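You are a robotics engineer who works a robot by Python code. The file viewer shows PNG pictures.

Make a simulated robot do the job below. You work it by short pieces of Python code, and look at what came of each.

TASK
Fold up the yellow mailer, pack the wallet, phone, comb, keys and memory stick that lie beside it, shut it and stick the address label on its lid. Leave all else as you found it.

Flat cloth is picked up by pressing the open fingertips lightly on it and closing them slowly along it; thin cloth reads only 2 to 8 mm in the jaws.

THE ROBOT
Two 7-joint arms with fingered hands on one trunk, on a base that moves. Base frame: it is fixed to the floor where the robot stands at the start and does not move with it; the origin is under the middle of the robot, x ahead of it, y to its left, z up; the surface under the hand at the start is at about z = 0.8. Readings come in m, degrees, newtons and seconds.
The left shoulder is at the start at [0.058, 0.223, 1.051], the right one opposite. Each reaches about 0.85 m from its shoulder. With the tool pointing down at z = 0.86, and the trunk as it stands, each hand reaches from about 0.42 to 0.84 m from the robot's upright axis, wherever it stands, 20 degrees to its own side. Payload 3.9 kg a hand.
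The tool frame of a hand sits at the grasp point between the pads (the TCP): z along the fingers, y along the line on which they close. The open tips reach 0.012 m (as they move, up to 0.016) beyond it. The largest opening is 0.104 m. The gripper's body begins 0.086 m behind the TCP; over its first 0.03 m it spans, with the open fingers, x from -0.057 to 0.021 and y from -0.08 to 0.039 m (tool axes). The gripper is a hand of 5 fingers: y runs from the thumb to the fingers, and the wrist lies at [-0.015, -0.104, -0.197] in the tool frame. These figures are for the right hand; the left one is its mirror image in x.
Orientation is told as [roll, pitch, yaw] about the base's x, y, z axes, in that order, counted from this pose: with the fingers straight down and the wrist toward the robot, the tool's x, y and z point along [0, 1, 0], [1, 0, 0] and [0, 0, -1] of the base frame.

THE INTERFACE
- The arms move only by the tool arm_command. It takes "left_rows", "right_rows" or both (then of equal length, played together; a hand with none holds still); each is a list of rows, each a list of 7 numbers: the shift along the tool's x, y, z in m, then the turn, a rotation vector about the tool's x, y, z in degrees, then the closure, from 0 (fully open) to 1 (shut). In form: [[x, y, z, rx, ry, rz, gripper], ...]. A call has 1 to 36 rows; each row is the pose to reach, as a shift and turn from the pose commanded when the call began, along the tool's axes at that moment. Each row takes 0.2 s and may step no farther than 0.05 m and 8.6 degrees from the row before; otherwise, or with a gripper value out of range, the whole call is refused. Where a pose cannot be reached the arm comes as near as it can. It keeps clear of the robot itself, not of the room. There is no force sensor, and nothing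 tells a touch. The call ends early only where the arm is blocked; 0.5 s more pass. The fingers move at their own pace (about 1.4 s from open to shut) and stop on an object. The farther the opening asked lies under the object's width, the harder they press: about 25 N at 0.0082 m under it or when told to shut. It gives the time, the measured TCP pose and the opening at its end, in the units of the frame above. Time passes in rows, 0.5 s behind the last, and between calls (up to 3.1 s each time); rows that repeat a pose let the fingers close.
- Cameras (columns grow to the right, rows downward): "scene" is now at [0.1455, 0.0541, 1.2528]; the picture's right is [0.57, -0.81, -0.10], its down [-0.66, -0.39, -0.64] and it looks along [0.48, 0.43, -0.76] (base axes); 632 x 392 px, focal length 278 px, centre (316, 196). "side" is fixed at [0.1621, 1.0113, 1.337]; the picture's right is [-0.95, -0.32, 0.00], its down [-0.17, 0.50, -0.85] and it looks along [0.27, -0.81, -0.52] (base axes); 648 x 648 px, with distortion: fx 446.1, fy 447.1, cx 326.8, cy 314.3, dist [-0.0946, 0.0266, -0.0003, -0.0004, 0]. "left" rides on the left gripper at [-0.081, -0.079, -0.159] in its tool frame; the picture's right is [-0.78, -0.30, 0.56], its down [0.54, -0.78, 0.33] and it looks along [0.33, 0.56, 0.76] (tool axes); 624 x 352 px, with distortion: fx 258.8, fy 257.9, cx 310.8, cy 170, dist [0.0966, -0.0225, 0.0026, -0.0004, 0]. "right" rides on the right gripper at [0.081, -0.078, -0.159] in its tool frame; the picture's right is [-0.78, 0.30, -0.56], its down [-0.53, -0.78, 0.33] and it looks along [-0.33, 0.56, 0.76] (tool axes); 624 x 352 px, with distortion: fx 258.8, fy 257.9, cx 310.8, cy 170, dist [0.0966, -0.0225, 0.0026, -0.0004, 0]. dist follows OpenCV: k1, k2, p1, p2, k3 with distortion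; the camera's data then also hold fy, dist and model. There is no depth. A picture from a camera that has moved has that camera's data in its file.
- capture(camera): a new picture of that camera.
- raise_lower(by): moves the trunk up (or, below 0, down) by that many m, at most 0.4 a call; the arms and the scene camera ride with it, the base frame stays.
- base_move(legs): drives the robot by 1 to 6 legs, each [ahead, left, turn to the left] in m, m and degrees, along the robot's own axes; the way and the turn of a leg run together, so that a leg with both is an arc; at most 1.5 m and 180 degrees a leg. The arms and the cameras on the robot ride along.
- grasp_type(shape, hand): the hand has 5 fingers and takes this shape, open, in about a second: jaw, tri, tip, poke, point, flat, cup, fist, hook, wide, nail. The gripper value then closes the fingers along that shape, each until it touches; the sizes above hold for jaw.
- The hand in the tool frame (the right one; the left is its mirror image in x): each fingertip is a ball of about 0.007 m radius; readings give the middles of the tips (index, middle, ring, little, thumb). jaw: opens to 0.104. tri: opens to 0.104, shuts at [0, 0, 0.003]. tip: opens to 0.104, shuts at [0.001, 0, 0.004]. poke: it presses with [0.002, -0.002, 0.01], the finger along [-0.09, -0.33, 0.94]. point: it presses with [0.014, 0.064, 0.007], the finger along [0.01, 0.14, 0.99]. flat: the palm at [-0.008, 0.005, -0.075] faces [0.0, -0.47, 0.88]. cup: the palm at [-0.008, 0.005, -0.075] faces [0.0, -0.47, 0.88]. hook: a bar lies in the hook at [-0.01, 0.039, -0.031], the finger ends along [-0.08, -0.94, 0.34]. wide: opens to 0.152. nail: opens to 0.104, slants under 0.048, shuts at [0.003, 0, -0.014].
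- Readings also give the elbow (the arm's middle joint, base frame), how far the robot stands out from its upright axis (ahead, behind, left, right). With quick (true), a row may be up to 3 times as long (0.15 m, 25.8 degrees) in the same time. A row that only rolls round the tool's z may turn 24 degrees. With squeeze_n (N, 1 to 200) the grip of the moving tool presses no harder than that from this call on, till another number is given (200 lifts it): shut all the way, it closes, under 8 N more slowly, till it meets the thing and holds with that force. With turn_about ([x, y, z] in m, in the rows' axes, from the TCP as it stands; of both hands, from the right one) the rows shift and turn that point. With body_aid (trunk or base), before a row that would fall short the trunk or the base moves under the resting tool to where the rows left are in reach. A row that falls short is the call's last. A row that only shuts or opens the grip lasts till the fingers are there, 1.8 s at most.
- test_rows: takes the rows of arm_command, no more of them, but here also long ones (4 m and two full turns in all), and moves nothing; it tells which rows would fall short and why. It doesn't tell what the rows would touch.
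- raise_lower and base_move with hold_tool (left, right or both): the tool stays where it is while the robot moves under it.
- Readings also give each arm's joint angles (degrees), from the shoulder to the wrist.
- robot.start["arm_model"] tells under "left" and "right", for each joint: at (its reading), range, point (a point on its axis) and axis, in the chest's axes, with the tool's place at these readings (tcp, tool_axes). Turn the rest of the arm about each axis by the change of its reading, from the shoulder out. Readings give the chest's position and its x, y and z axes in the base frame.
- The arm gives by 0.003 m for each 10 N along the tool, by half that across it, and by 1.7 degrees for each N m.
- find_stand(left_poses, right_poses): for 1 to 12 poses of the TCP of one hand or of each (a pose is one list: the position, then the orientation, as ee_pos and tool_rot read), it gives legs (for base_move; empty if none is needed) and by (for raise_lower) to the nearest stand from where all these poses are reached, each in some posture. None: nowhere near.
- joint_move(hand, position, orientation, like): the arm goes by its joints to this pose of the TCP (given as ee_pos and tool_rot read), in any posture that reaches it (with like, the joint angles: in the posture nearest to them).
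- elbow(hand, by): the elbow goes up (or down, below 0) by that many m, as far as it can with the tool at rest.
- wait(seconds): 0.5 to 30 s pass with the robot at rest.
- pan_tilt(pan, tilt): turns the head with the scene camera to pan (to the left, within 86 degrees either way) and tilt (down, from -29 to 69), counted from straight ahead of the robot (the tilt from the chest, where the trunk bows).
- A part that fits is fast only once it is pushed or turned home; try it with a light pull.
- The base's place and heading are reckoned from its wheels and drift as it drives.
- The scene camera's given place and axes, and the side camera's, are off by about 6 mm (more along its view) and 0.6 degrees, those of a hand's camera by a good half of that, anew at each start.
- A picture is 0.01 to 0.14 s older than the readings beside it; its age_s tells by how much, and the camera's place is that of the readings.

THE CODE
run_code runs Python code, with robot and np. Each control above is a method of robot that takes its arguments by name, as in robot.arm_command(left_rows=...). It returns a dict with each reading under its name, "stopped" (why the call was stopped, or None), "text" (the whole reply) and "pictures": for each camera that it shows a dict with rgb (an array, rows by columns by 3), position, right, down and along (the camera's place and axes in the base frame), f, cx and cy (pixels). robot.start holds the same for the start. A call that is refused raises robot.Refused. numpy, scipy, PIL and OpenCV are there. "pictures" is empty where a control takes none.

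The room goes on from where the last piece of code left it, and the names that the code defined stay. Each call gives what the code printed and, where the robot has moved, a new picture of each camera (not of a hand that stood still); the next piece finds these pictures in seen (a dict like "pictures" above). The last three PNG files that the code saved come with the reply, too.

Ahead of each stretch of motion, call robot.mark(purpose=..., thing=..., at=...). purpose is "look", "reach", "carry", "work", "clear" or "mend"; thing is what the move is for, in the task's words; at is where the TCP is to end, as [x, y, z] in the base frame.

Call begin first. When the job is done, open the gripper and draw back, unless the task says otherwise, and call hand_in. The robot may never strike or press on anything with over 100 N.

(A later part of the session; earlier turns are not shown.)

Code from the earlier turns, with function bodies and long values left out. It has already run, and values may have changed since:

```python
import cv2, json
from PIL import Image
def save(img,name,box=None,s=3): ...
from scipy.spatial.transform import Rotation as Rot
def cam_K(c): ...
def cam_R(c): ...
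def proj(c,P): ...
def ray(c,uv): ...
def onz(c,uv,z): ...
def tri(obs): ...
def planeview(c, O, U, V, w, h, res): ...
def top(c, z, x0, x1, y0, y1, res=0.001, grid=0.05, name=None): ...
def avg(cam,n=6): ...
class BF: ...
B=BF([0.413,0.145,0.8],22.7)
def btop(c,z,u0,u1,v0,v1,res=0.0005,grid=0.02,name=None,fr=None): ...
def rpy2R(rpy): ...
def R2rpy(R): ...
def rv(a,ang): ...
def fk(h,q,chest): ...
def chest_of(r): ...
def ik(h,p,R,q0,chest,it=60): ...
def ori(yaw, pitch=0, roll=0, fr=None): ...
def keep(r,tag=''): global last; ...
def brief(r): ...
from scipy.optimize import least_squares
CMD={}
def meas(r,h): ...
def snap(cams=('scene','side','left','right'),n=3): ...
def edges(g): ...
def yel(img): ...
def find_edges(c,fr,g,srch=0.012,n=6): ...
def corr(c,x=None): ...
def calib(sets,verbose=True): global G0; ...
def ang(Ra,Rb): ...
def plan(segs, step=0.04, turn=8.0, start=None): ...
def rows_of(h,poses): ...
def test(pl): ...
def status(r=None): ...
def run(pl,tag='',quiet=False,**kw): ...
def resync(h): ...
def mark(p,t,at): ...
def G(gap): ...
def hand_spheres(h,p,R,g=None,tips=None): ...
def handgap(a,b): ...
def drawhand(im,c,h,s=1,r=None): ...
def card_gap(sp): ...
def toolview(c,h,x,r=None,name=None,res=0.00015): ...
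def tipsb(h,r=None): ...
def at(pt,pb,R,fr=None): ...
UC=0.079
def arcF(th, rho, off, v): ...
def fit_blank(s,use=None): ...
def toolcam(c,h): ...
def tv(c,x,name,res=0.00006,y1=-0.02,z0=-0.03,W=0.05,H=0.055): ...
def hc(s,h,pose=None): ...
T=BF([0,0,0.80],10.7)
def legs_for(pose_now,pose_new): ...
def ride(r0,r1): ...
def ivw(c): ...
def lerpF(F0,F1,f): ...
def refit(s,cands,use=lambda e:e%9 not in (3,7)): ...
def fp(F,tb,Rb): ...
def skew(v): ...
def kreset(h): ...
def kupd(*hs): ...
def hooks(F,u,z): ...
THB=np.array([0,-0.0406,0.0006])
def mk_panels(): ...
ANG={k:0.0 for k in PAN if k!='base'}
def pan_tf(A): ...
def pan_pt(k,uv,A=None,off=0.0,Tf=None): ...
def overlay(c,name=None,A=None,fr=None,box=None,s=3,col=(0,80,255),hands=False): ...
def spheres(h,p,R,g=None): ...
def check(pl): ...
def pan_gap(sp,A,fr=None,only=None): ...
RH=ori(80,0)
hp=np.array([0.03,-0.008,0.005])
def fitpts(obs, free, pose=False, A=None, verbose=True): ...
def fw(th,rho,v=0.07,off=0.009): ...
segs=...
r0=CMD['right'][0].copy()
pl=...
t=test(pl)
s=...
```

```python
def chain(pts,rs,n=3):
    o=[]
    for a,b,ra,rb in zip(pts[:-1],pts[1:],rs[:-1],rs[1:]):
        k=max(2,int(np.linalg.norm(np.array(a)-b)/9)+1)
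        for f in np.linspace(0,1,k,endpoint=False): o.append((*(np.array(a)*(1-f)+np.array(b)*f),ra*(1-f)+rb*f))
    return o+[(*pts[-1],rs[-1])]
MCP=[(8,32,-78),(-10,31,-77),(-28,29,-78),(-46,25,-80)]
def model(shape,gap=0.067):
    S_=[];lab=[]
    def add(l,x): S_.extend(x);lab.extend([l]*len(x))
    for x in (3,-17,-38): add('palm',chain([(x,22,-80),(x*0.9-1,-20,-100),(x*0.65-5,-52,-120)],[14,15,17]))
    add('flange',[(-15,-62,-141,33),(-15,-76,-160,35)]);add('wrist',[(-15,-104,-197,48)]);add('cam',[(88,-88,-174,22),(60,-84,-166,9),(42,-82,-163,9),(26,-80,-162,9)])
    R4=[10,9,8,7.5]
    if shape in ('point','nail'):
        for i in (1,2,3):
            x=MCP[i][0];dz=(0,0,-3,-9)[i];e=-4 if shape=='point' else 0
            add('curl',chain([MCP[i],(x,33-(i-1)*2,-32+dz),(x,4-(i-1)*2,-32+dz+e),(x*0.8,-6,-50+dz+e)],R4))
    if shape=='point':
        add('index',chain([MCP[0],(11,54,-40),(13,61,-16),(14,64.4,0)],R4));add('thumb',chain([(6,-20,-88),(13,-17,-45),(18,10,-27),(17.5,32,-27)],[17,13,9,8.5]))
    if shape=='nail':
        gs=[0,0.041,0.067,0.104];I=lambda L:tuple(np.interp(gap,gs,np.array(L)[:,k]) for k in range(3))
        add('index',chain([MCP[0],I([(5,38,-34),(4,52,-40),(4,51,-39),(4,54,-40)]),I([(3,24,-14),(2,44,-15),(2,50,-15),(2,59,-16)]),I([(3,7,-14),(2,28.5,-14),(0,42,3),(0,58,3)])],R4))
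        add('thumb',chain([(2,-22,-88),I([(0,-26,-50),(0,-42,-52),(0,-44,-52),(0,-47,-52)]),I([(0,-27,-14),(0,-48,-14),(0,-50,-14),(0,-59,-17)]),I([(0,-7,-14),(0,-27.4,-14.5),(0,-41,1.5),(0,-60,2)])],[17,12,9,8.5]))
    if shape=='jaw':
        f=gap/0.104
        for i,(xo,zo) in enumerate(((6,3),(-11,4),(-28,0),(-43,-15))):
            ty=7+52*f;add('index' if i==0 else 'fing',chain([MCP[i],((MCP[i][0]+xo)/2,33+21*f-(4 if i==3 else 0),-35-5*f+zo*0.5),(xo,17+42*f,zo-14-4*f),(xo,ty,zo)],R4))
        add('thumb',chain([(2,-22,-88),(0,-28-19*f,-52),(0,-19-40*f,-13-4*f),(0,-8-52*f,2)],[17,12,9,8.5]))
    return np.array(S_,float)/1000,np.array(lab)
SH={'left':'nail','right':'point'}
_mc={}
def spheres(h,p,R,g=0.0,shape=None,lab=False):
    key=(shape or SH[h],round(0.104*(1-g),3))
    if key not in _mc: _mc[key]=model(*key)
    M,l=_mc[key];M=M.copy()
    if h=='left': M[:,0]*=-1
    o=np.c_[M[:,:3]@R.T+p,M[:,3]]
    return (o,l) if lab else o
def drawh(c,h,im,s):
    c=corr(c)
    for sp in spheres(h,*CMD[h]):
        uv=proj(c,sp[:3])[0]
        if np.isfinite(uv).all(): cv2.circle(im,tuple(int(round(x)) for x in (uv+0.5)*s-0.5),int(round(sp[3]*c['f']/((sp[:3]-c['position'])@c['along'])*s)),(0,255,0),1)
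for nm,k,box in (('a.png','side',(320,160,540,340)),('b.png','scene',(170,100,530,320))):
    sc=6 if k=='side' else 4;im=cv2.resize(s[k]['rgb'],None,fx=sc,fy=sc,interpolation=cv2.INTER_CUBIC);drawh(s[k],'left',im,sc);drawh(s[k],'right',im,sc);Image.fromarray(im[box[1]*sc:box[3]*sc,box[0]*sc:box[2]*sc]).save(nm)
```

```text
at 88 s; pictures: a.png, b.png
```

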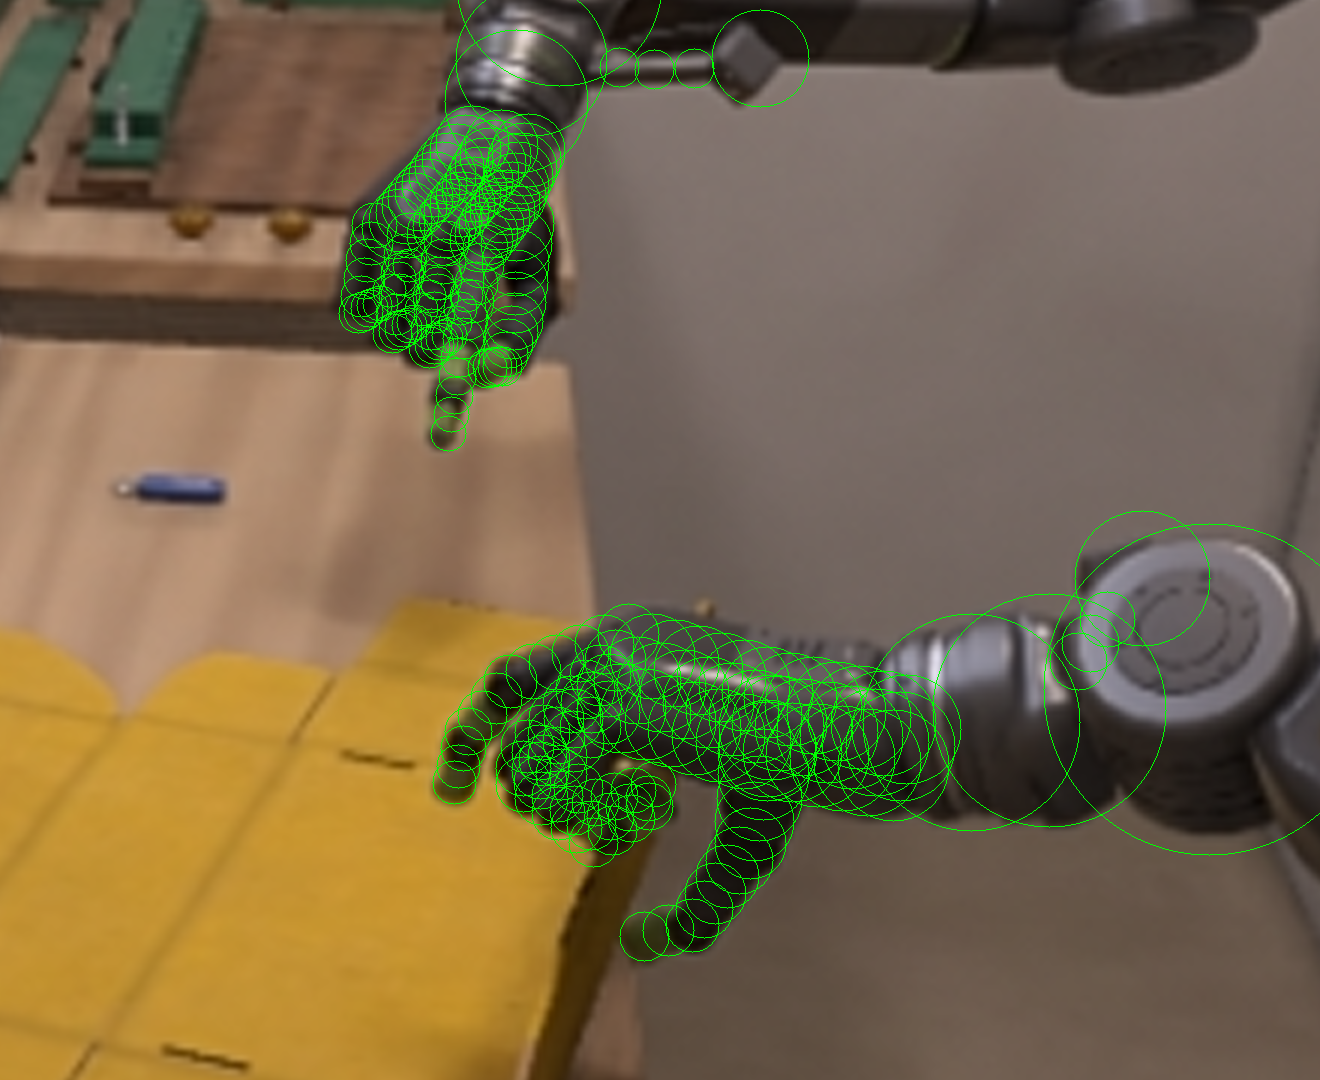

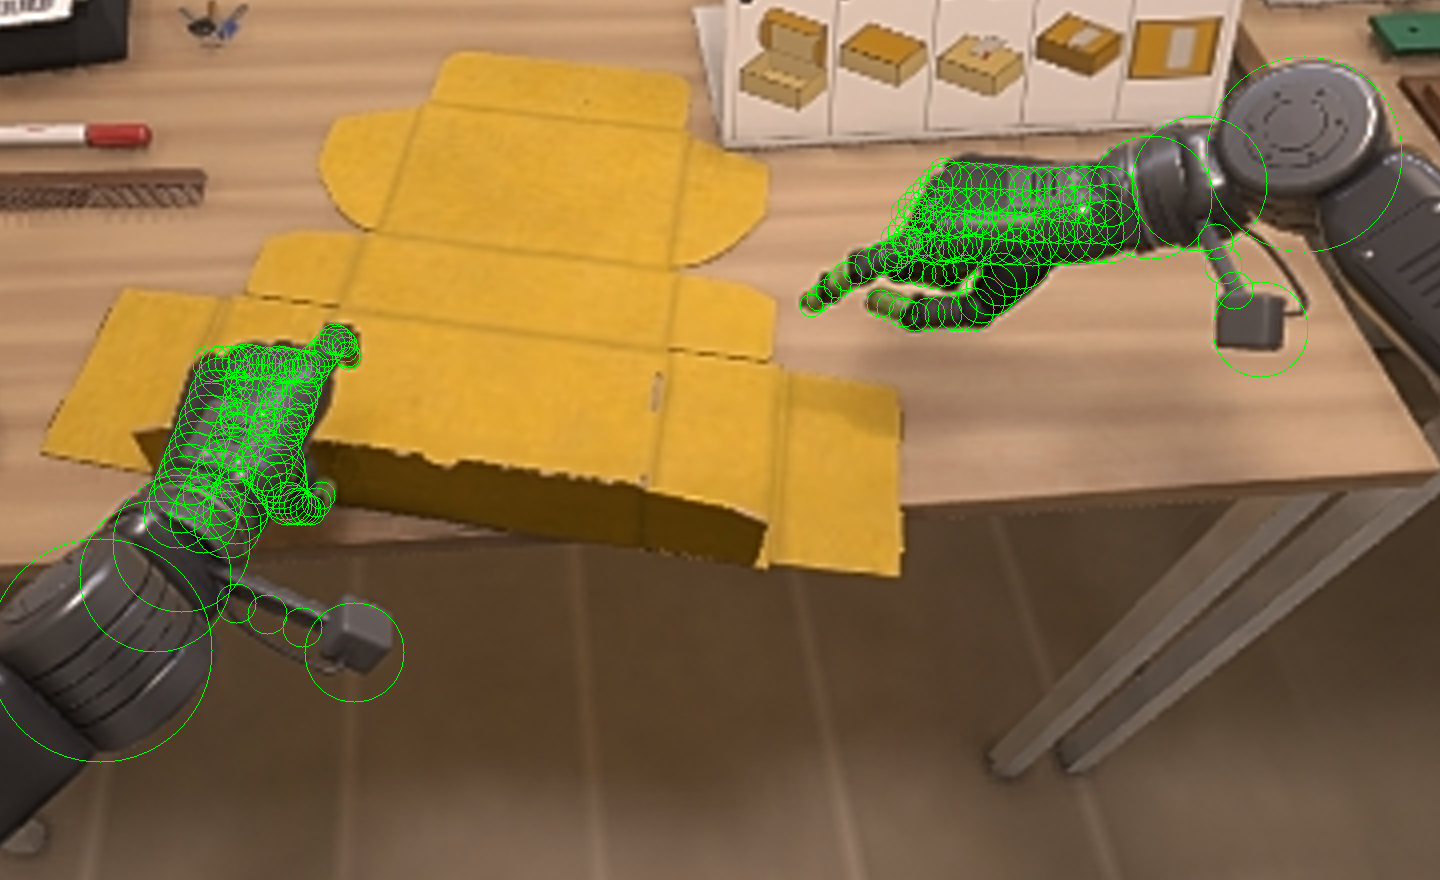

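```python
PT=np.array([0.014,0.0644,0.0002])
def arcB(th,rho,off,v):
    t=np.radians(th);return np.array([UC+rho*np.cos(t)+off*np.sin(t),v,0.0008+rho*np.sin(t)-off*np.cos(t)])
def flap_need(q,th,side=-1):
    t=np.radians(th);du=(q[:,0]-UC)*1000;z=q[:,2]*1000-0.8;r=q[:,3]*1000+0.8
    rho=du*np.cos(t)+z*np.sin(t);n=-du*np.sin(t)+z*np.cos(t);out=[]
    for h0,prof in ((122,([1,2,58,72,75,76],[0,75,75,50,1,0])),(113,([78,83,93,111,142,201,222],[0,20,36,53,70,70,0]))):
        s_=side*q[:,1]*1000-h0;best=0
        for dr in (-0.7,0,0.7):
            L=np.interp(rho+dr*r,*prof,left=0,right=0);rr=r*np.sqrt(1-dr*dr);d=np.hypot(s_,n)
            m=(L>0)&(d<L+rr)&(d>rr*1.05)&(s_>0)
            if m.any(): best=max(best,np.max(np.degrees(np.arctan2(n[m],s_[m])+np.arcsin(rr[m]/d[m]))))
        out.append(best)
    inner=(side*q[:,1]*1000<122)&(rho>0)&(rho<300)
    return out[0],out[1],float(np.max((n+r)[inner])) if inner.any() else -99
I0=BF([0,0,0],0)
def evalB(th,o,rho=0.062,v=-0.108,shape='point',pt=PT,g=0):
    R=ori(*o,fr=I0);q=spheres('right',arcB(th,rho,0.0085,v)-R@pt,R,g,shape)
    e,d,pen=flap_need(q,th);return e,d,pen,(q[:,2]-q[:,3]).min()*1000,arcB(th,rho,0.0085,v)+R@(np.array([-0.015,-0.104,-0.197])-pt)
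import itertools
for th in (25,35,50,70,90,110,130):
    res=[]
    for o in itertools.product(range(70,126,5),range(5,51,5),range(-20,51,10)):
        e,d,pen,lo,w=evalB(th,o)
        if lo<6 or pen>1.5: continue
        res.append((max(e,6)+0.5*d+max(0,w[0]-0.1)*150+abs(o[2])*0.05,o,round(e),round(d),round(lo),np.round(w*1000)))
    res.sort(key=lambda a:a[0]);print(th)
    for x in res[:3]: print('   ',x[1:])
```

```text
25
35
50
    ((90, 40, 20), 0, 6, 10, array([ 220., -350.,   69.]))
    ((80, 30, 30), 4, 9, 11, array([ 208., -350.,   94.]))
    ((80, 20, 40), 2, 0, 9, array([ 237., -334.,  110.]))
70
    ((85, 45, 10), 4, 0, 17, array([ 149., -365.,   71.]))
    ((75, 45, 20), 9, 0, 13, array([ 137., -367.,   61.]))
    ((80, 45, 20), 1, 0, 13, array([ 159., -364.,   61.]))
90
    ((90, 15, 0), 4, 0, 55, array([ 116., -322.,  210.]))
    ((90, 20, 0), 7, 0, 55, array([ 116., -334.,  191.]))
    ((90, 10, 0), 3, 3, 55, array([ 116., -308.,  228.]))
110
    ((85, 5, 0), 0, 0, 55, array([  79., -295.,  244.]))
    ((85, 10, 0), 0, 0, 55, array([  77., -310.,  227.]))
    ((85, 15, 0), 4, 0, 55, array([  76., -323.,  209.]))
130
    ((75, 5, 0), 0, 0, 46, array([  26., -294.,  236.]))
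    ((75, 10, 0), 0, 0, 46, array([  22., -309.,  219.]))
    ((75, 15, 0), 0, 0, 46, array([  18., -322.,  201.]))
at 88 s; pictures: none, as the robot has not moved
```

```python
def evalB2(th,o,rho,v):
    R=ori(*o,fr=I0);off=0.0085
    for i in range(2):
        q=spheres('right',arcB(th,rho,off,v)-R@PT,R,0,'point');e,d,pen=flap_need(q,th)
        if i==0: off+=max(pen,0)/1000
    return e,d,off*1000,(q[:,2]-q[:,3]).min()*1000,arcB(th,rho,off,v)+R@(np.array([-0.015,-0.104,-0.197])-PT)
for th in (25,30,35,42):
    res=[]
    for o in itertools.product(range(60,111,5),range(15,46,5),range(-10,51,10)):
      for rho in (0.058,0.068):
        e,d,off,lo,w=evalB2(th,o,rho,-0.112)
        if lo<4: continue
        res.append((max(e,6)+0.5*d+max(0,w[0]-0.1)*100+abs(o[2])*0.05,o,rho,round(e),round(d),round(off),round(lo),np.round(w*1000)))
    res.sort(key=lambda a:a[0]);print(th)
    for x in res[:4]: print('   ',x[1:])
```

```text
25
    ((95, 25, 0), 0.068, 0, 37, 20, 4, array([ 199., -345.,  119.]))
    ((90, 25, 10), 0.068, 0, 34, 19, 5, array([ 211., -345.,  113.]))
    ((100, 25, 0), 0.068, 0, 37, 20, 4, array([ 218., -339.,  119.]))
    ((95, 25, 10), 0.068, 0, 34, 19, 5, array([ 231., -338.,  113.]))
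30
    ((90, 25, 0), 0.068, 1, 36, 20, 10, array([ 177., -348.,  125.]))
    ((85, 25, 20), 0.068, 0, 26, 16, 5, array([ 221., -346.,  108.]))
    ((80, 20, 20), 0.068, 5, 32, 17, 10, array([ 202., -343.,  127.]))
    ((90, 25, 10), 0.068, 0, 32, 18, 12, array([ 210., -345.,  119.]))
35
    ((85, 25, 0), 0.068, 5, 36, 20, 16, array([ 154., -350.,  131.]))
    ((75, 20, 30), 0.068, 7, 20, 14, 7, array([ 208., -349.,  117.]))
    ((90, 35, 10), 0.068, 0, 26, 12, 7, array([ 204., -358.,   88.]))
    ((80, 20, 30), 0.068, 2, 20, 14, 7, array([ 228., -342.,  118.]))
42
    ((80, 40, 20), 0.068, 0, 14, 11, 5, array([ 188., -367.,   65.]))
    ((75, 20, 40), 0.068, 4, 5, 10, 5, array([ 228., -347.,  106.]))
    ((85, 40, 20), 0.068, 0, 12, 10, 6, array([ 210., -361.,   65.]))
    ((75, 30, 30), 0.068, 6, 14, 10, 6, array([ 198., -360.,   90.]))
at 88 s; pictures: none, as the robot has not moved
```

```python
def maxth(q,ths=range(100,150,2)):
    for th in ths:
        g=pan_gap(q,dict(ANG,back=th),fr=I0,only=['back','lid','tuck','dfL','dfR','beL']);k=min(g,key=lambda k:g[k][0])
        if g[k][0]<2: return th,k,g[k][1]
    return 150,'',0
res=[]
for o in itertools.product((-60,-75,-90),(0,12,24,36),(-10,0,10,20)):
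  for u in (-0.045,-0.03):
    R=ori(*o,fr=I0);q,l=spheres('left',np.array([u,0.02,0]),R,1.0,'jaw',True);dz=0.0015-(q[:,2]-q[:,3]).min();q[:,2]+=dz
    g=pan_gap(q,ANG,fr=I0,only=['front','feL']);gf=min(v[0] for v in g.values())
    if gf<5: continue
    th,k,i=maxth(q);res.append((th,o,u,gf,k,l[i],l[np.argmin(q[:,2]-q[:,3])],round(dz*1000,1)))
res.sort(key=lambda a:-a[0])
for x in res[:12]: print(x)
```

```text
(124, (-75, 36, -10), -0.045, 7, 'lid', np.str_('fing'), np.str_('thumb'), np.float64(16.3))
(124, (-90, 36, 10), -0.03, 10, 'lid', np.str_('fing'), np.str_('thumb'), np.float64(16.3))
(122, (-75, 12, 10), -0.03, 8, 'lid', np.str_('fing'), np.str_('thumb'), np.float64(13.6))
(122, (-90, 36, 0), -0.045, 14, 'dfL', np.str_('wrist'), np.str_('thumb'), np.float64(16.3))
(120, (-60, 0, 10), -0.03, 9, 'lid', np.str_('fing'), np.str_('index'), np.float64(13.0))
(120, (-60, 12, -10), -0.045, 8, 'dfL', np.str_('wrist'), np.str_('thumb'), np.float64(13.6))
(120, (-60, 12, 0), -0.03, 12, 'lid', np.str_('fing'), np.str_('thumb'), np.float64(13.6))
(120, (-75, 24, 0), -0.03, 15, 'dfL', np.str_('wrist'), np.str_('thumb'), np.float64(15.1))
(118, (-60, 0, 0), -0.045, 5, 'tuck', np.str_('wrist'), np.str_('fing'), np.float64(13.0))
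(118, (-60, 24, -10), -0.03, 13, 'lid', np.str_('fing'), np.str_('thumb'), np.float64(15.1))
(118, (-75, 12, 0), -0.045, 6, 'dfL', np.str_('wrist'), np.str_('thumb'), np.float64(13.6))
(118, (-75, 36, -10), -0.03, 20, 'lid', np.str_('fing'), np.str_('thumb'), np.float64(16.3))
at 88 s; pictures: none, as the robot has not moved
```

```python
Bn=BF(T.w([0.332,0.085,0]),-0.3)
def pb_(pt,pb,o,fr): R=ori(*o,fr=fr);return at(pt,pb,R,fr),R
Z=np.zeros(3)
need={'pinch':('left',)+pb_(Z,[-0.079,-0.03,0.062],(0,-5,0),B),'lift':('left',)+pb_(Z,[-0.079,-0.03,0.135],(0,-5,0),Bn),'hold':('left',)+pb_(Z,[-0.032,0.01,0.012],(-80,20,8),Bn),
'ins':('right',)+pb_(PT,[0.152,-0.104,0.05],(80,33,22),Bn),'b70':('right',)+pb_(PT,arcB(70,0.064,0.009,-0.105),(85,35,10),Bn),'b130':('right',)+pb_(PT,arcB(130,0.062,0.009,-0.095),(78,10,0),Bn),
'feR':('right',)+pb_(PT,[-0.09,-0.18,0.05],(70,15,0),Bn),'flap':('right',)+pb_(THB,[-0.06,-0.27,-0.012],(80,45,0),Bn),'roll':('right',)+pb_(Z,[0,-0.11,0.05],(90,0,0),Bn)}
def stand_eval(x,y,hd,dz=0,need=need):
    Rz=rv([0,0,1],hd);ch=(np.array([x,y,1.2495+dz])+Rz@[-0.0285,0,0],Rz);o=[]
    for k,(h,p,R) in need.items():
        q,e,m,pts=ik(h,p,R,[25,30,-45,90,50,-60,-20],ch,70);w=Rz.T@(pts[5]-ch[0])
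        o.append('%s %s%d q4=%d wx=%.2f'%(k,'!' if e>0.002 else '',m,q[3],w[0]))
    print((x,y,hd,dz),' | '.join(o))
for st_ in ((-0.1457,0.006,14,0),(-0.07,-0.02,18,0),(-0.06,-0.03,22,0),(-0.06,0.0,16,-0.05),(-0.08,-0.03,20,-0.06)): stand_eval(*st_)
f=robot.find_stand(left_poses=[[float(x) for x in np.r_[p,R2rpy(R)]] for h,p,R in need.values() if h=='left'],right_poses=[[float(x) for x in np.r_[p,R2rpy(R)]] for h,p,R in need.values() if h=='right']);print(f['text'])
```

```text
(-0.1457, 0.006, 14, 0) pinch 26 q4=107 wx=0.35 | lift 13 q4=117 wx=0.34 | hold 47 q4=75 wx=0.48 | ins !3 q4=5 wx=0.57 | b70 !4 q4=6 wx=0.56 | b130 56 q4=87 wx=0.46 | feR 25 q4=118 wx=0.28 | flap 40 q4=85 wx=0.32 | roll 48 q4=90 wx=0.47
(-0.07, -0.02, 18, 0) pinch 23 q4=120 wx=0.29 | lift 10 q4=130 wx=0.28 | hold 55 q4=87 wx=0.43 | ins 30 q4=32 wx=0.53 | b70 48 q4=62 wx=0.47 | b130 37 q4=106 wx=0.38 | feR 13 q4=130 wx=0.19 | flap 41 q4=100 wx=0.23 | roll 36 q4=107 wx=0.39
(-0.06, -0.03, 22, 0) pinch 24 q4=119 wx=0.29 | lift 11 q4=130 wx=0.28 | hold 52 q4=85 wx=0.43 | ins 40 q4=45 wx=0.50 | b70 52 q4=69 wx=0.44 | b130 33 q4=110 wx=0.36 | feR 10 q4=133 wx=0.16 | flap 35 q4=103 wx=0.19 | roll 32 q4=111 wx=0.37
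(-0.06, 0.0, 16, -0.05) pinch 12 q4=127 wx=0.27 | lift 1 q4=135 wx=0.26 | hold 43 q4=100 wx=0.40 | ins 36 q4=50 wx=0.53 | b70 48 q4=73 wx=0.47 | b130 30 q4=113 wx=0.37 | feR 5 q4=138 wx=0.18 | flap 34 q4=109 wx=0.22 | roll 29 q4=114 wx=0.38
(-0.08, -0.03, 20, -0.06) pinch 16 q4=123 wx=0.31 | lift 3 q4=130 wx=0.29 | hold 50 q4=91 wx=0.45 | ins 38 q4=50 wx=0.53 | b70 50 q4=73 wx=0.47 | b130 31 q4=112 wx=0.38 | feR 3 q4=140 wx=0.19 | flap 31 q4=112 wx=0.22 | roll 32 q4=111 wx=0.39
legs: [[0.15, 0.15, 0.0]]
by: -0.2
at 88 s; pictures: scene, side
```

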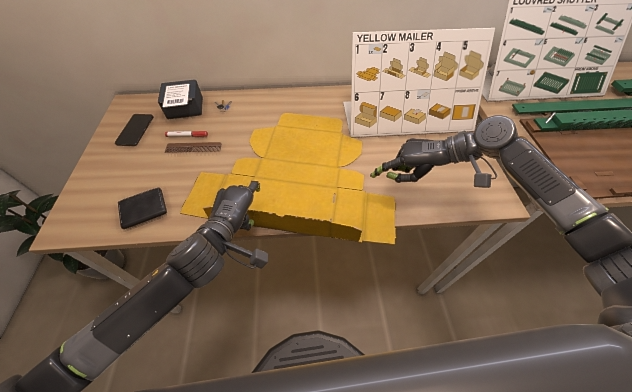

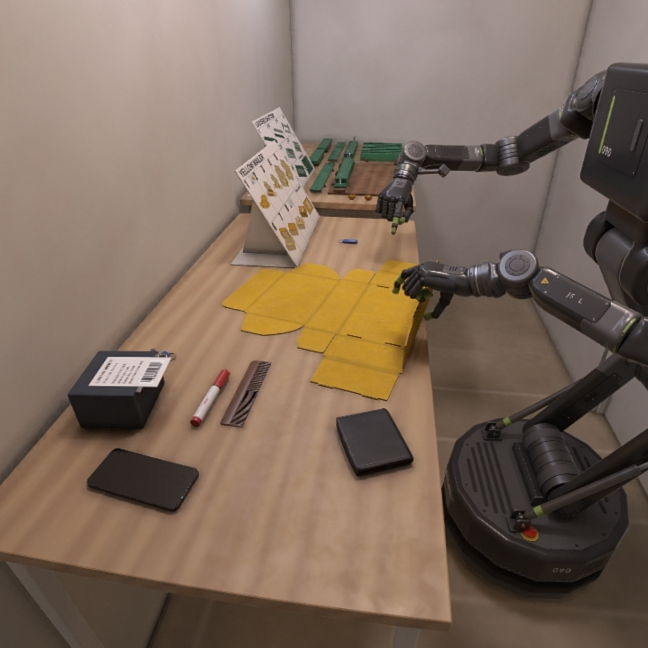

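```python
mark('reach','yellow mailer back wall',B.w([0.14,-0.27,0.1]))
def drive(x,y,hd,hold=None):
    r0=last;kw=dict(hold_tool=hold) if hold else {}
    r=keep(robot.base_move(legs=legs_for(r0['robot x, y, heading'],[x,y,hd]),**kw));print('stopped',r['stopped'],r['robot x, y, heading'],r['t'])
    for h in CMD: resync(h);kreset(h)
    status();return r
drive(-0.06,-0.02,19,'left')
r=keep(robot.grasp_type(shape='jaw',hand='left'));SH['left']='jaw';CMD['left'][2]=0;kupd('left','right');status()
s=snap(n=3);refit(s,[BF(B.c,B.yaw)])
overlay(s['scene'],'a.png',box=(160,100,480,320),s=4);
```

```text
stopped None [-0.0635, -0.0221, 18.7] 90.7
  left box [-65.1  65.5  78.2] err mm [0. 0. 0.] rot err 0.0 gap 0.0667 q [0.7, 42.8, -44.9, 124.7, -21.6, -36.8, 55.7]
  right box [ 145.3 -252.5  100.3] err mm [0. 0. 0.] rot err 0.0 gap 0.0002 q [26.0, 51.1, -27.0, 86.3, 100.9, -64.0, -65.1]
  left box [-64.7  65.3  78. ] err mm [ 0. -0. -0.] rot err 0.0 gap 0.1012 q [0.7, 42.8, -44.9, 124.7, -21.5, -36.8, 55.6]
  right box [ 145.6 -252.6  100. ] err mm [ 0. -0. -0.] rot err 0.0 gap 0.0002 q [26.0, 51.2, -27.0, 86.3, 100.9, -64.0, -65.1]
shift [ 0.055  -1.1325  0.    ] -0.1665309031817852 n 150 rms 1.0687762651515507
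shift [ 0.0136 -0.0921  0.    ] 0.004980726007302927 n 152 rms 1.0170419438616098
shift [ 0.     -0.0039  0.    ] 0.00021257390843620882 n 152 rms 1.020399904435984
T [0.3451 0.0654 0.    ] -2.5993764984066887
at 92 s; pictures: scene, right, left, side, a.png
```

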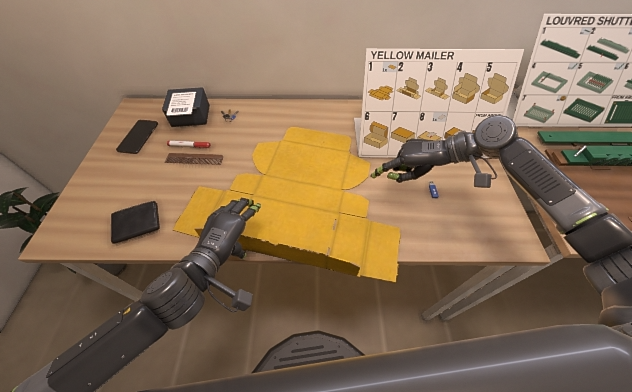

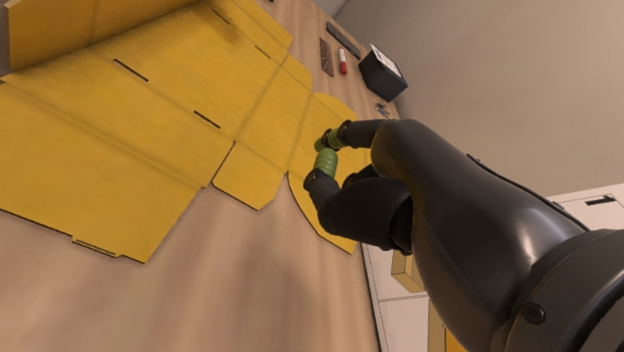

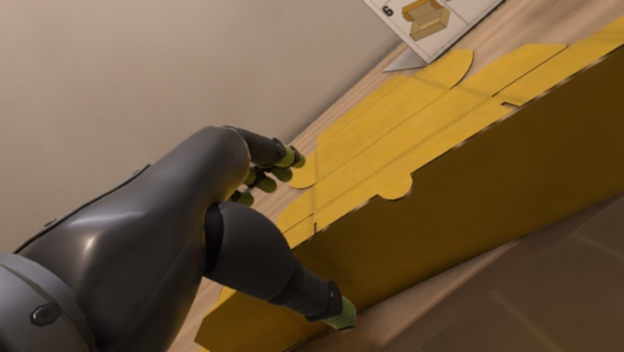

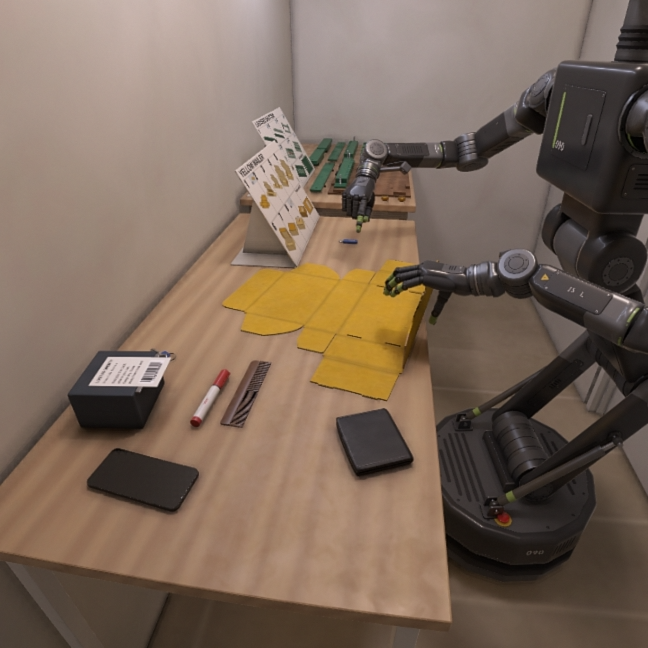

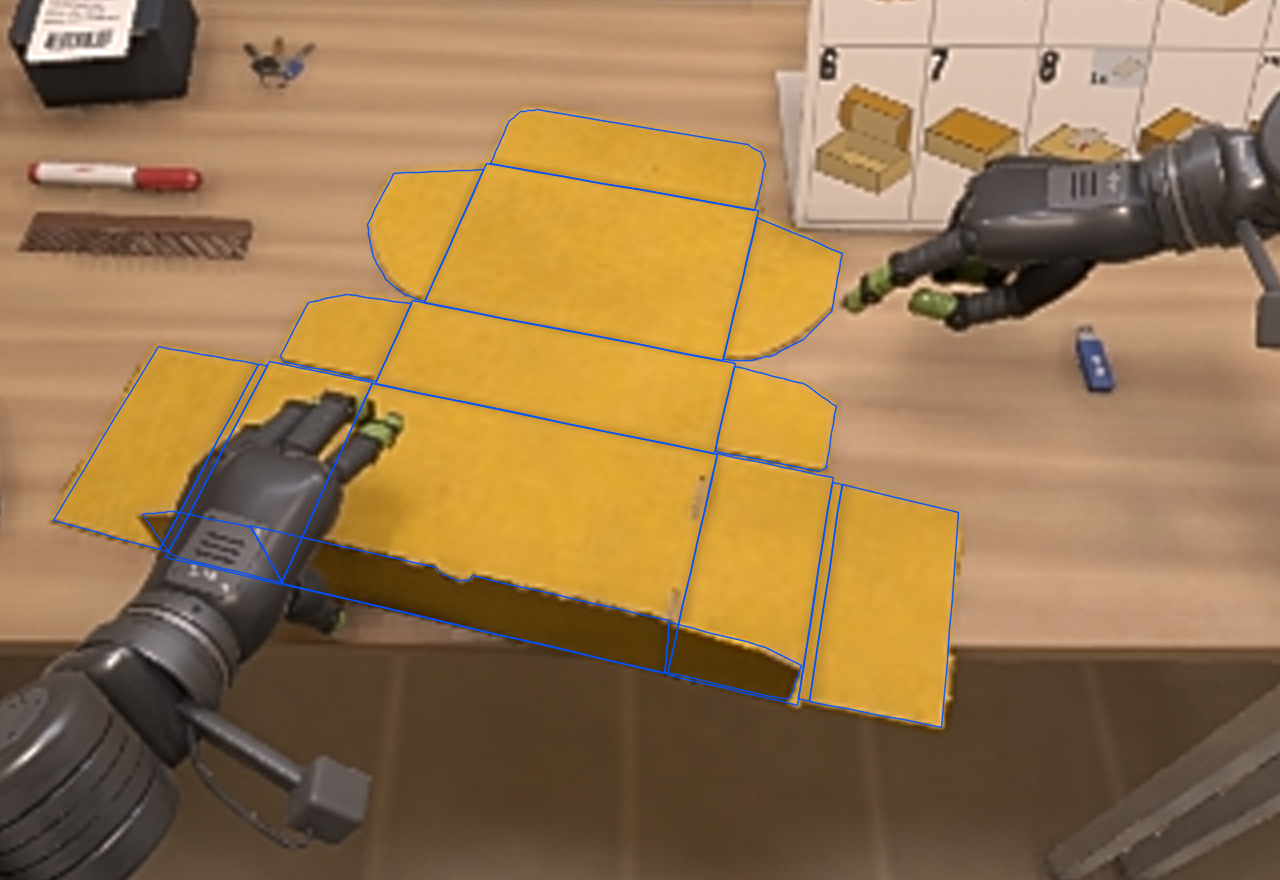

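```python
Bn=BF(T.w([0.332,0.085,0]),-0.3)
gp=np.array([-0.0795,-0.045,0.055]);Rg=ori(0,-3,0,fr=I0)
def lifted(F,h,roll,du=0):
    Rr_=rv([1,0,0],-roll);return (F.w(gp+[du,0,h]),F.R@Rr_@Rg)
RI=ori(80,33,22,fr=Bn)
mark('reach','yellow mailer front wall',B.w(gp))
segs=[dict(left=(B.w([-0.074,0.0,0.075]),ori(0,12),G(0.07)),right=(at(PT,[0.16,-0.225,0.095],ori(82,25,10)),ori(82,25,10))),
      dict(left=(B.w(gp),B.R@Rg,G(0.035)),right=(at(PT,[0.162,-0.24,0.052],RI,Bn),RI),n=3),dict(left=(None,None,1.0),n=1)]
pl=plan(segs);t=test(pl);check(pl)
print([min(pan_gap(spheres('left',*q),ANG,only=['front']).values()) for q in pl['left']],min(card_gap(spheres('right',*q)) for q in pl['right']),min((sp[:,2]-sp[:,3]).min() for sp in [spheres('right',*q) for q in pl['right']]))
if 'short' not in t['text']:
    run(pl,'pinch',squeeze_n=18);kupd('right');print(last['left_fingertips'])
    pl=plan([dict(left=lifted(lerpF(B,Bn,0.3),0.018,3,-0.0),n=2),dict(left=lifted(Bn,0.08,12,0.004),n=4)]);t=test(pl)
    mark('work','yellow mailer back wall',pl['left'][-1][0])
    if 'short' not in t['text']: run(pl,'lift blank')
```

```text
TEST 7 every row is in reach
left fingertips at the last pose, as now bent (base frame): [[0.303, 0.079, 0.85], [0.301, 0.096, 0.849], [0.3, 0.112, 0.852], [0.294, 0.129, 0.867], [0.186, 0.089, 0.857]]
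right fingertips at the last pose, as now bent (base frame): [[0.471, -0.098, 0.851], [0.499, -0.186, 0.851], [0.514, -0.191, 0.849], [0.527, -0.192, 0.848], [0.47, -0.139, 0.856]]
min hand gap 0.239 at row 5
[(29, 99), (29, 99), (28, 98), (25, 98), (21, 98), (15, 64), (-2, 66)] 0.08057338627034515 0.8257225564851097
t 95.9 rows 7
  left box [-78.7 -43.   54.3] err mm [ 0.8  2.  -0.7] rot err 0.4 gap 0.0000 q [19.1, 18.5, -56.9, 121.0, 4.3, -88.3, 41.0]
  right box [ 161.  -270.8   11. ] err mm [ 0.7 -1.  -1.7] rot err 0.2 gap 0.0002 q [41.3, 31.3, -25.5, 22.6, 114.7, -92.3, -98.4]
[[-0.0119, 0.0005, 0.0048], [0.0109, 0.0016, 0.003], [0.0267, 0.0012, 0.0004], [0.042, 0.0011, -0.0128], [-0.0022, -0.0112, 0.0028]]
TEST 6 every row is in reach
left fingertips at the last pose, as now bent (base frame): [[0.235, 0.089, 0.934], [0.236, 0.111, 0.93], [0.235, 0.127, 0.929], [0.236, 0.145, 0.94], [0.223, 0.099, 0.934]]
t 97.6 rows 6
  left box [-93.6 -30.5 135.7] err mm [-2.7  1.4  0.7] rot err 0.1 gap 0.0000 q [19.7, 20.9, -44.0, 132.8, 20.4, -94.3, 42.9]
  right box [ 160.9 -270.8   11. ] err mm [ 0.2 -0.5 -0.8] rot err 0.1 gap 0.0002 q [41.4, 31.2, -25.5, 22.5, 114.7, -92.4, -98.5]
at 98 s; pictures: scene, right, left, side
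```

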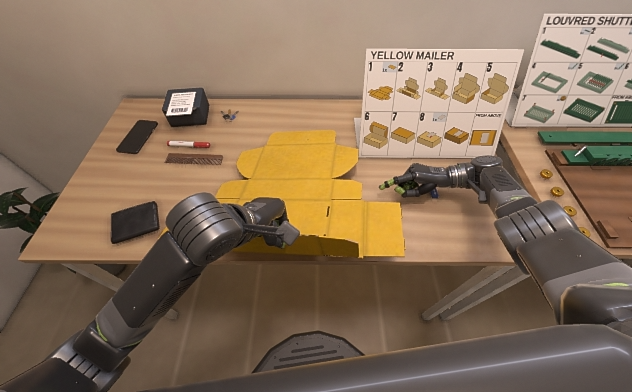

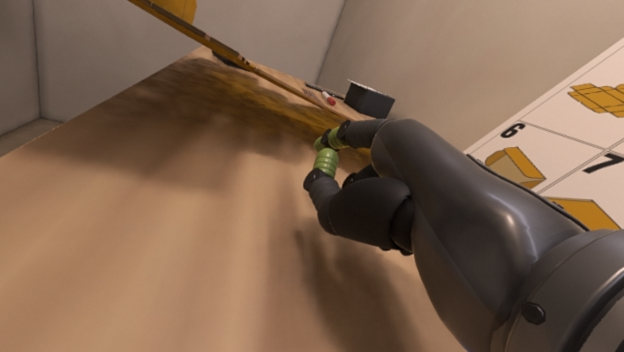

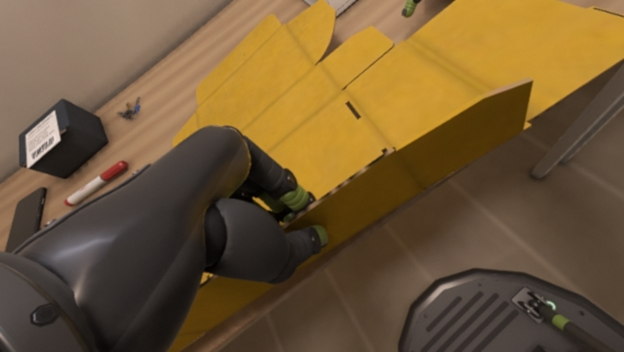

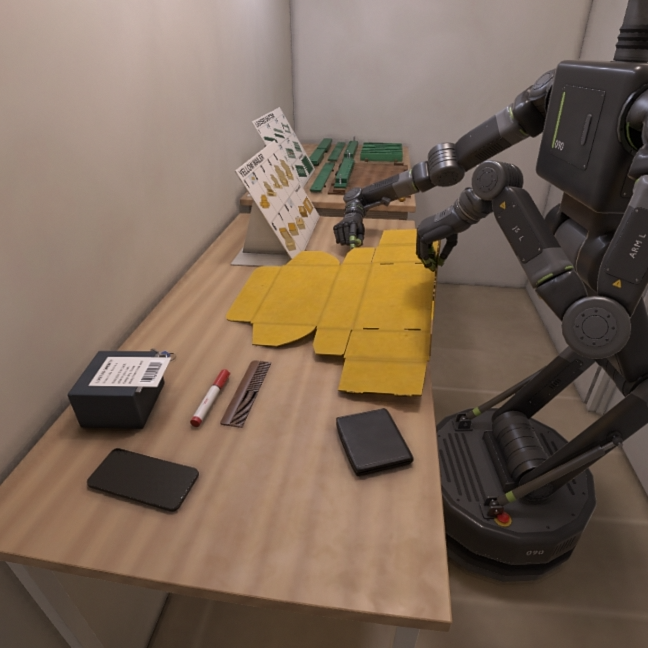

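```python
class PF(BF):
    def __init__(s,c,R): s.c=np.array(c,float);s.R=np.array(R);s.yaw=np.degrees(np.arctan2(R[1,0],R[0,0]))
def grid_img(c,box,sc,name=None,step=10):
    im=cv2.resize(np.ascontiguousarray(c['rgb'][box[1]:box[3],box[0]:box[2]]),None,fx=sc,fy=sc,interpolation=cv2.INTER_CUBIC)
    if name: Image.fromarray(im).save(name)
    return im
def PX(box,sc): return lambda x,y:(box[0]+(x+0.5)/sc-0.5,box[1]+(y+0.5)/sc-0.5)
def fit6(obs,free,fr,A=None,prior=20):
    A=dict(A or ANG);cs={id(c):corr(c) for c,_,_,_ in obs};a0=np.array([A[k] for k in free])
    def mk(x): return PF(fr.c+x[:3]/1000,Rot.from_rotvec(np.radians(x[3:6])).as_matrix()@fr.R),dict(A,**dict(zip(free,x[6:])))
    def res(x):
        f,a=mk(x);Tf=pan_tf(a)
        return np.r_[np.nan_to_num(np.concatenate([proj(cs[id(c)],f.w(pan_pt(k,uv,Tf=Tf)))[0]-px for c,k,uv,px in obs]),nan=100),(x[6:]-a0)/prior]
    z=least_squares(res,np.r_[np.zeros(6),a0],loss='soft_l1');f,a=mk(z.x)
    print('T',T.b(f.c)*1000,'rpy',np.round(Rot.from_matrix(f.R).as_euler('xyz',degrees=True),1),{k:round(float(a[k]),1) for k in free},'res',np.round(np.abs(z.fun).max(),1),np.round(np.sqrt(np.mean(z.fun**2)),2));return f,a
s=snap(n=3)
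grid_img(s['side'],(215,215,455,405),6,'a.png');grid_img(s['scene'],(150,115,440,275),5,'b.png');
```

```text
at 98 s; pictures: a.png, b.png
```

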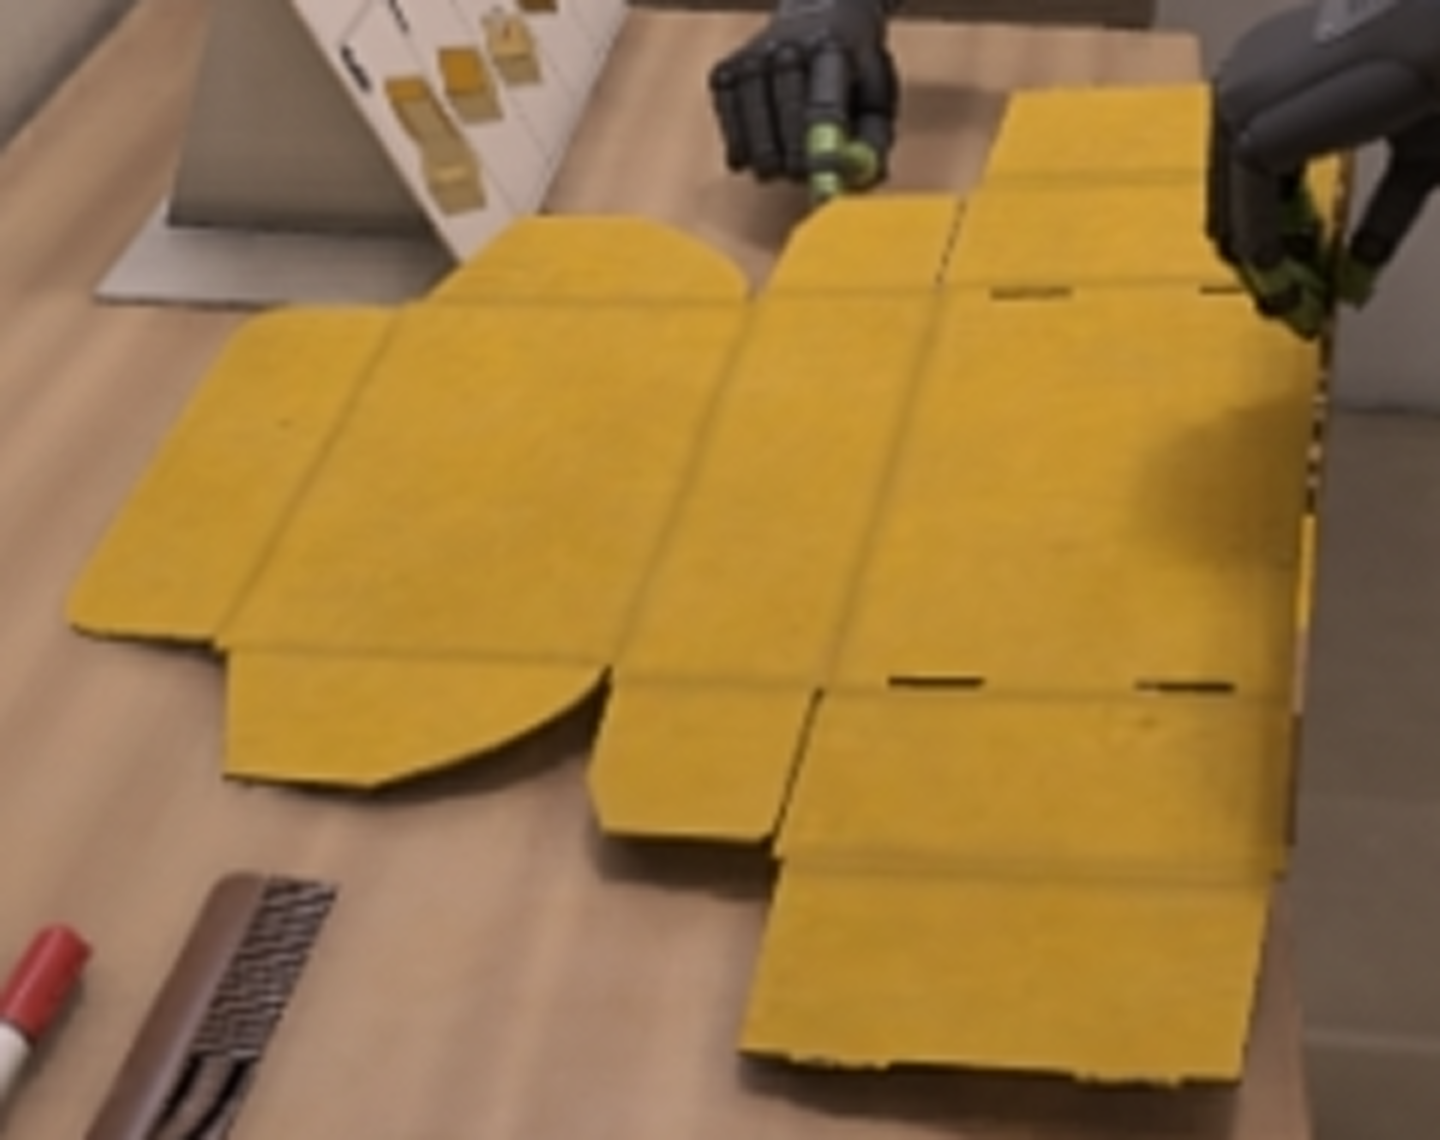

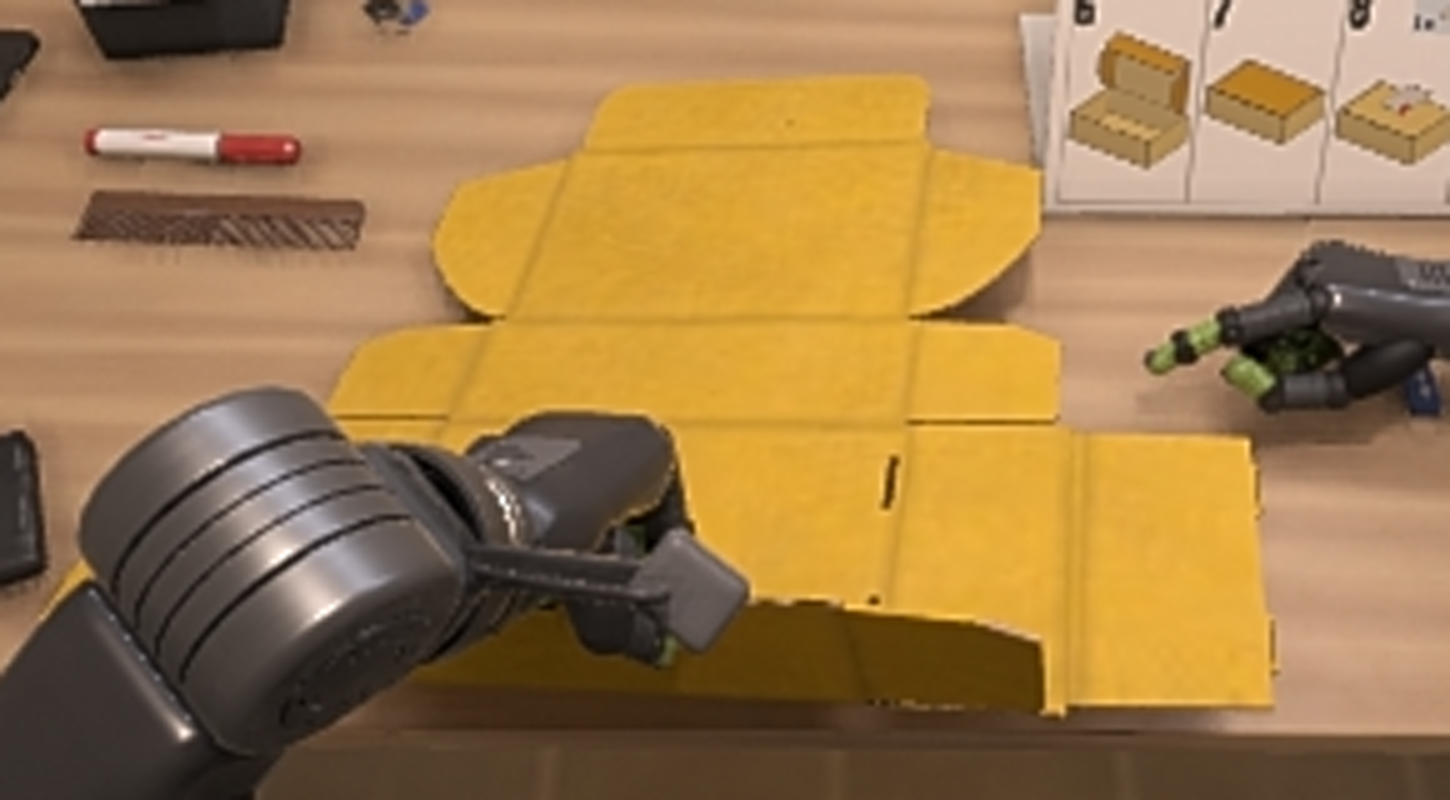

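```python
a=PX((215,215),6);b=PX((150,115),5);D_,S_=s['side'],s['scene']
obs=[(D_,'inL',(72.7,286),a(741,1046)),(D_,'inL',(-72.7,286),a(1241,1076)),(D_,'base',(79,124),a(820,690)),(D_,'base',(79,-124),a(940,287)),(D_,'inR',(72.7,-286),a(1012,90)),
(D_,'dfL',(280,183),a(225,770)),(D_,'dfL',(221,183),a(370,783)),(D_,'dfR',(280,-183),a(515,216)),(D_,'lid',(158,113),a(610,667)),(D_,'lid',(158,-113),a(752,297)),(D_,'lid',(309,110),a(218,637)),(D_,'beL',(137,197),a(604,828)),(D_,'beR',(137,-197),a(838,196)),
(S_,'inR',(72.7,-286),b(1249,437)),(S_,'inR',(-72.7,-286),b(1272,707)),(S_,'beR',(137,-197),b(1060,342)),(S_,'dfR',(280,-183),b(1040,170)),(S_,'lid',(158,-113),b(912,318)),(S_,'lid',(158,113),b(503,318)),(S_,'dfL',(280,183),b(457,185)),(S_,'base',(79,-124),b(908,422)),(S_,'feR',(-137,-197),b(1042,640))]
FL,AL=fit6(obs,['front','back','lid','sideL','sideR','dfL'],PF(Bn.c+[0,0,0.05],Bn.R))
for k,uv in (('back',(150,-112)),('beR',(137,-197)),('beR',(151,-172)),('dfR',(190,-166)),('dfR',(221,-183)),('base',(-79,-124)),('base',(-79,124)),('base',(79,124)),('inR',(72,-286)),('inL',(72,286)),('tuck',(381,91)),('tuck',(381,-91))): print(k,uv,Bn.b(FL.w(pan_pt(k,uv,AL)))*1000)
overlay(s['left'],'a.png',A=AL,fr=FL,s=2);overlay(s['right'],'b.png',A=AL,fr=FL,s=2);
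```

```text
T [324.7206  81.4416  60.2961] rpy [-9.2  7.7  3.9] {'front': 84.7, 'back': 0.3, 'lid': 0.5, 'sideL': 0.8, 'sideR': -0.6, 'dfL': 2.2} res 2.4 0.71
back (150, -112) [ 152.3454 -103.9907   59.2132]
beR (137, -197) [ 147.3867 -188.4828   74.3957]
beR (151, -172) [ 158.9107 -162.891    68.6285]
dfR (190, -166) [ 196.9625 -154.1008   62.9913]
dfR (221, -183) [ 229.2369 -168.5027   62.0171]
base (-79, -124) [ -72.939  -132.3091   91.3014]
base (-79, 124) [-95.9876 111.4466  51.8559]
base (79, 124) [ 60.1854 122.7996  30.7582]
inR (72, -286) [  91.1631 -280.9704   95.2143]
inL (72, 286) [ 38.4847 281.8946   8.1557]
tuck (381, 91) [362.1948 112.7158  -0.5475]
tuck (381, -91) [379.1095 -66.1694  28.4003]
at 98 s; pictures: a.png, b.png
```

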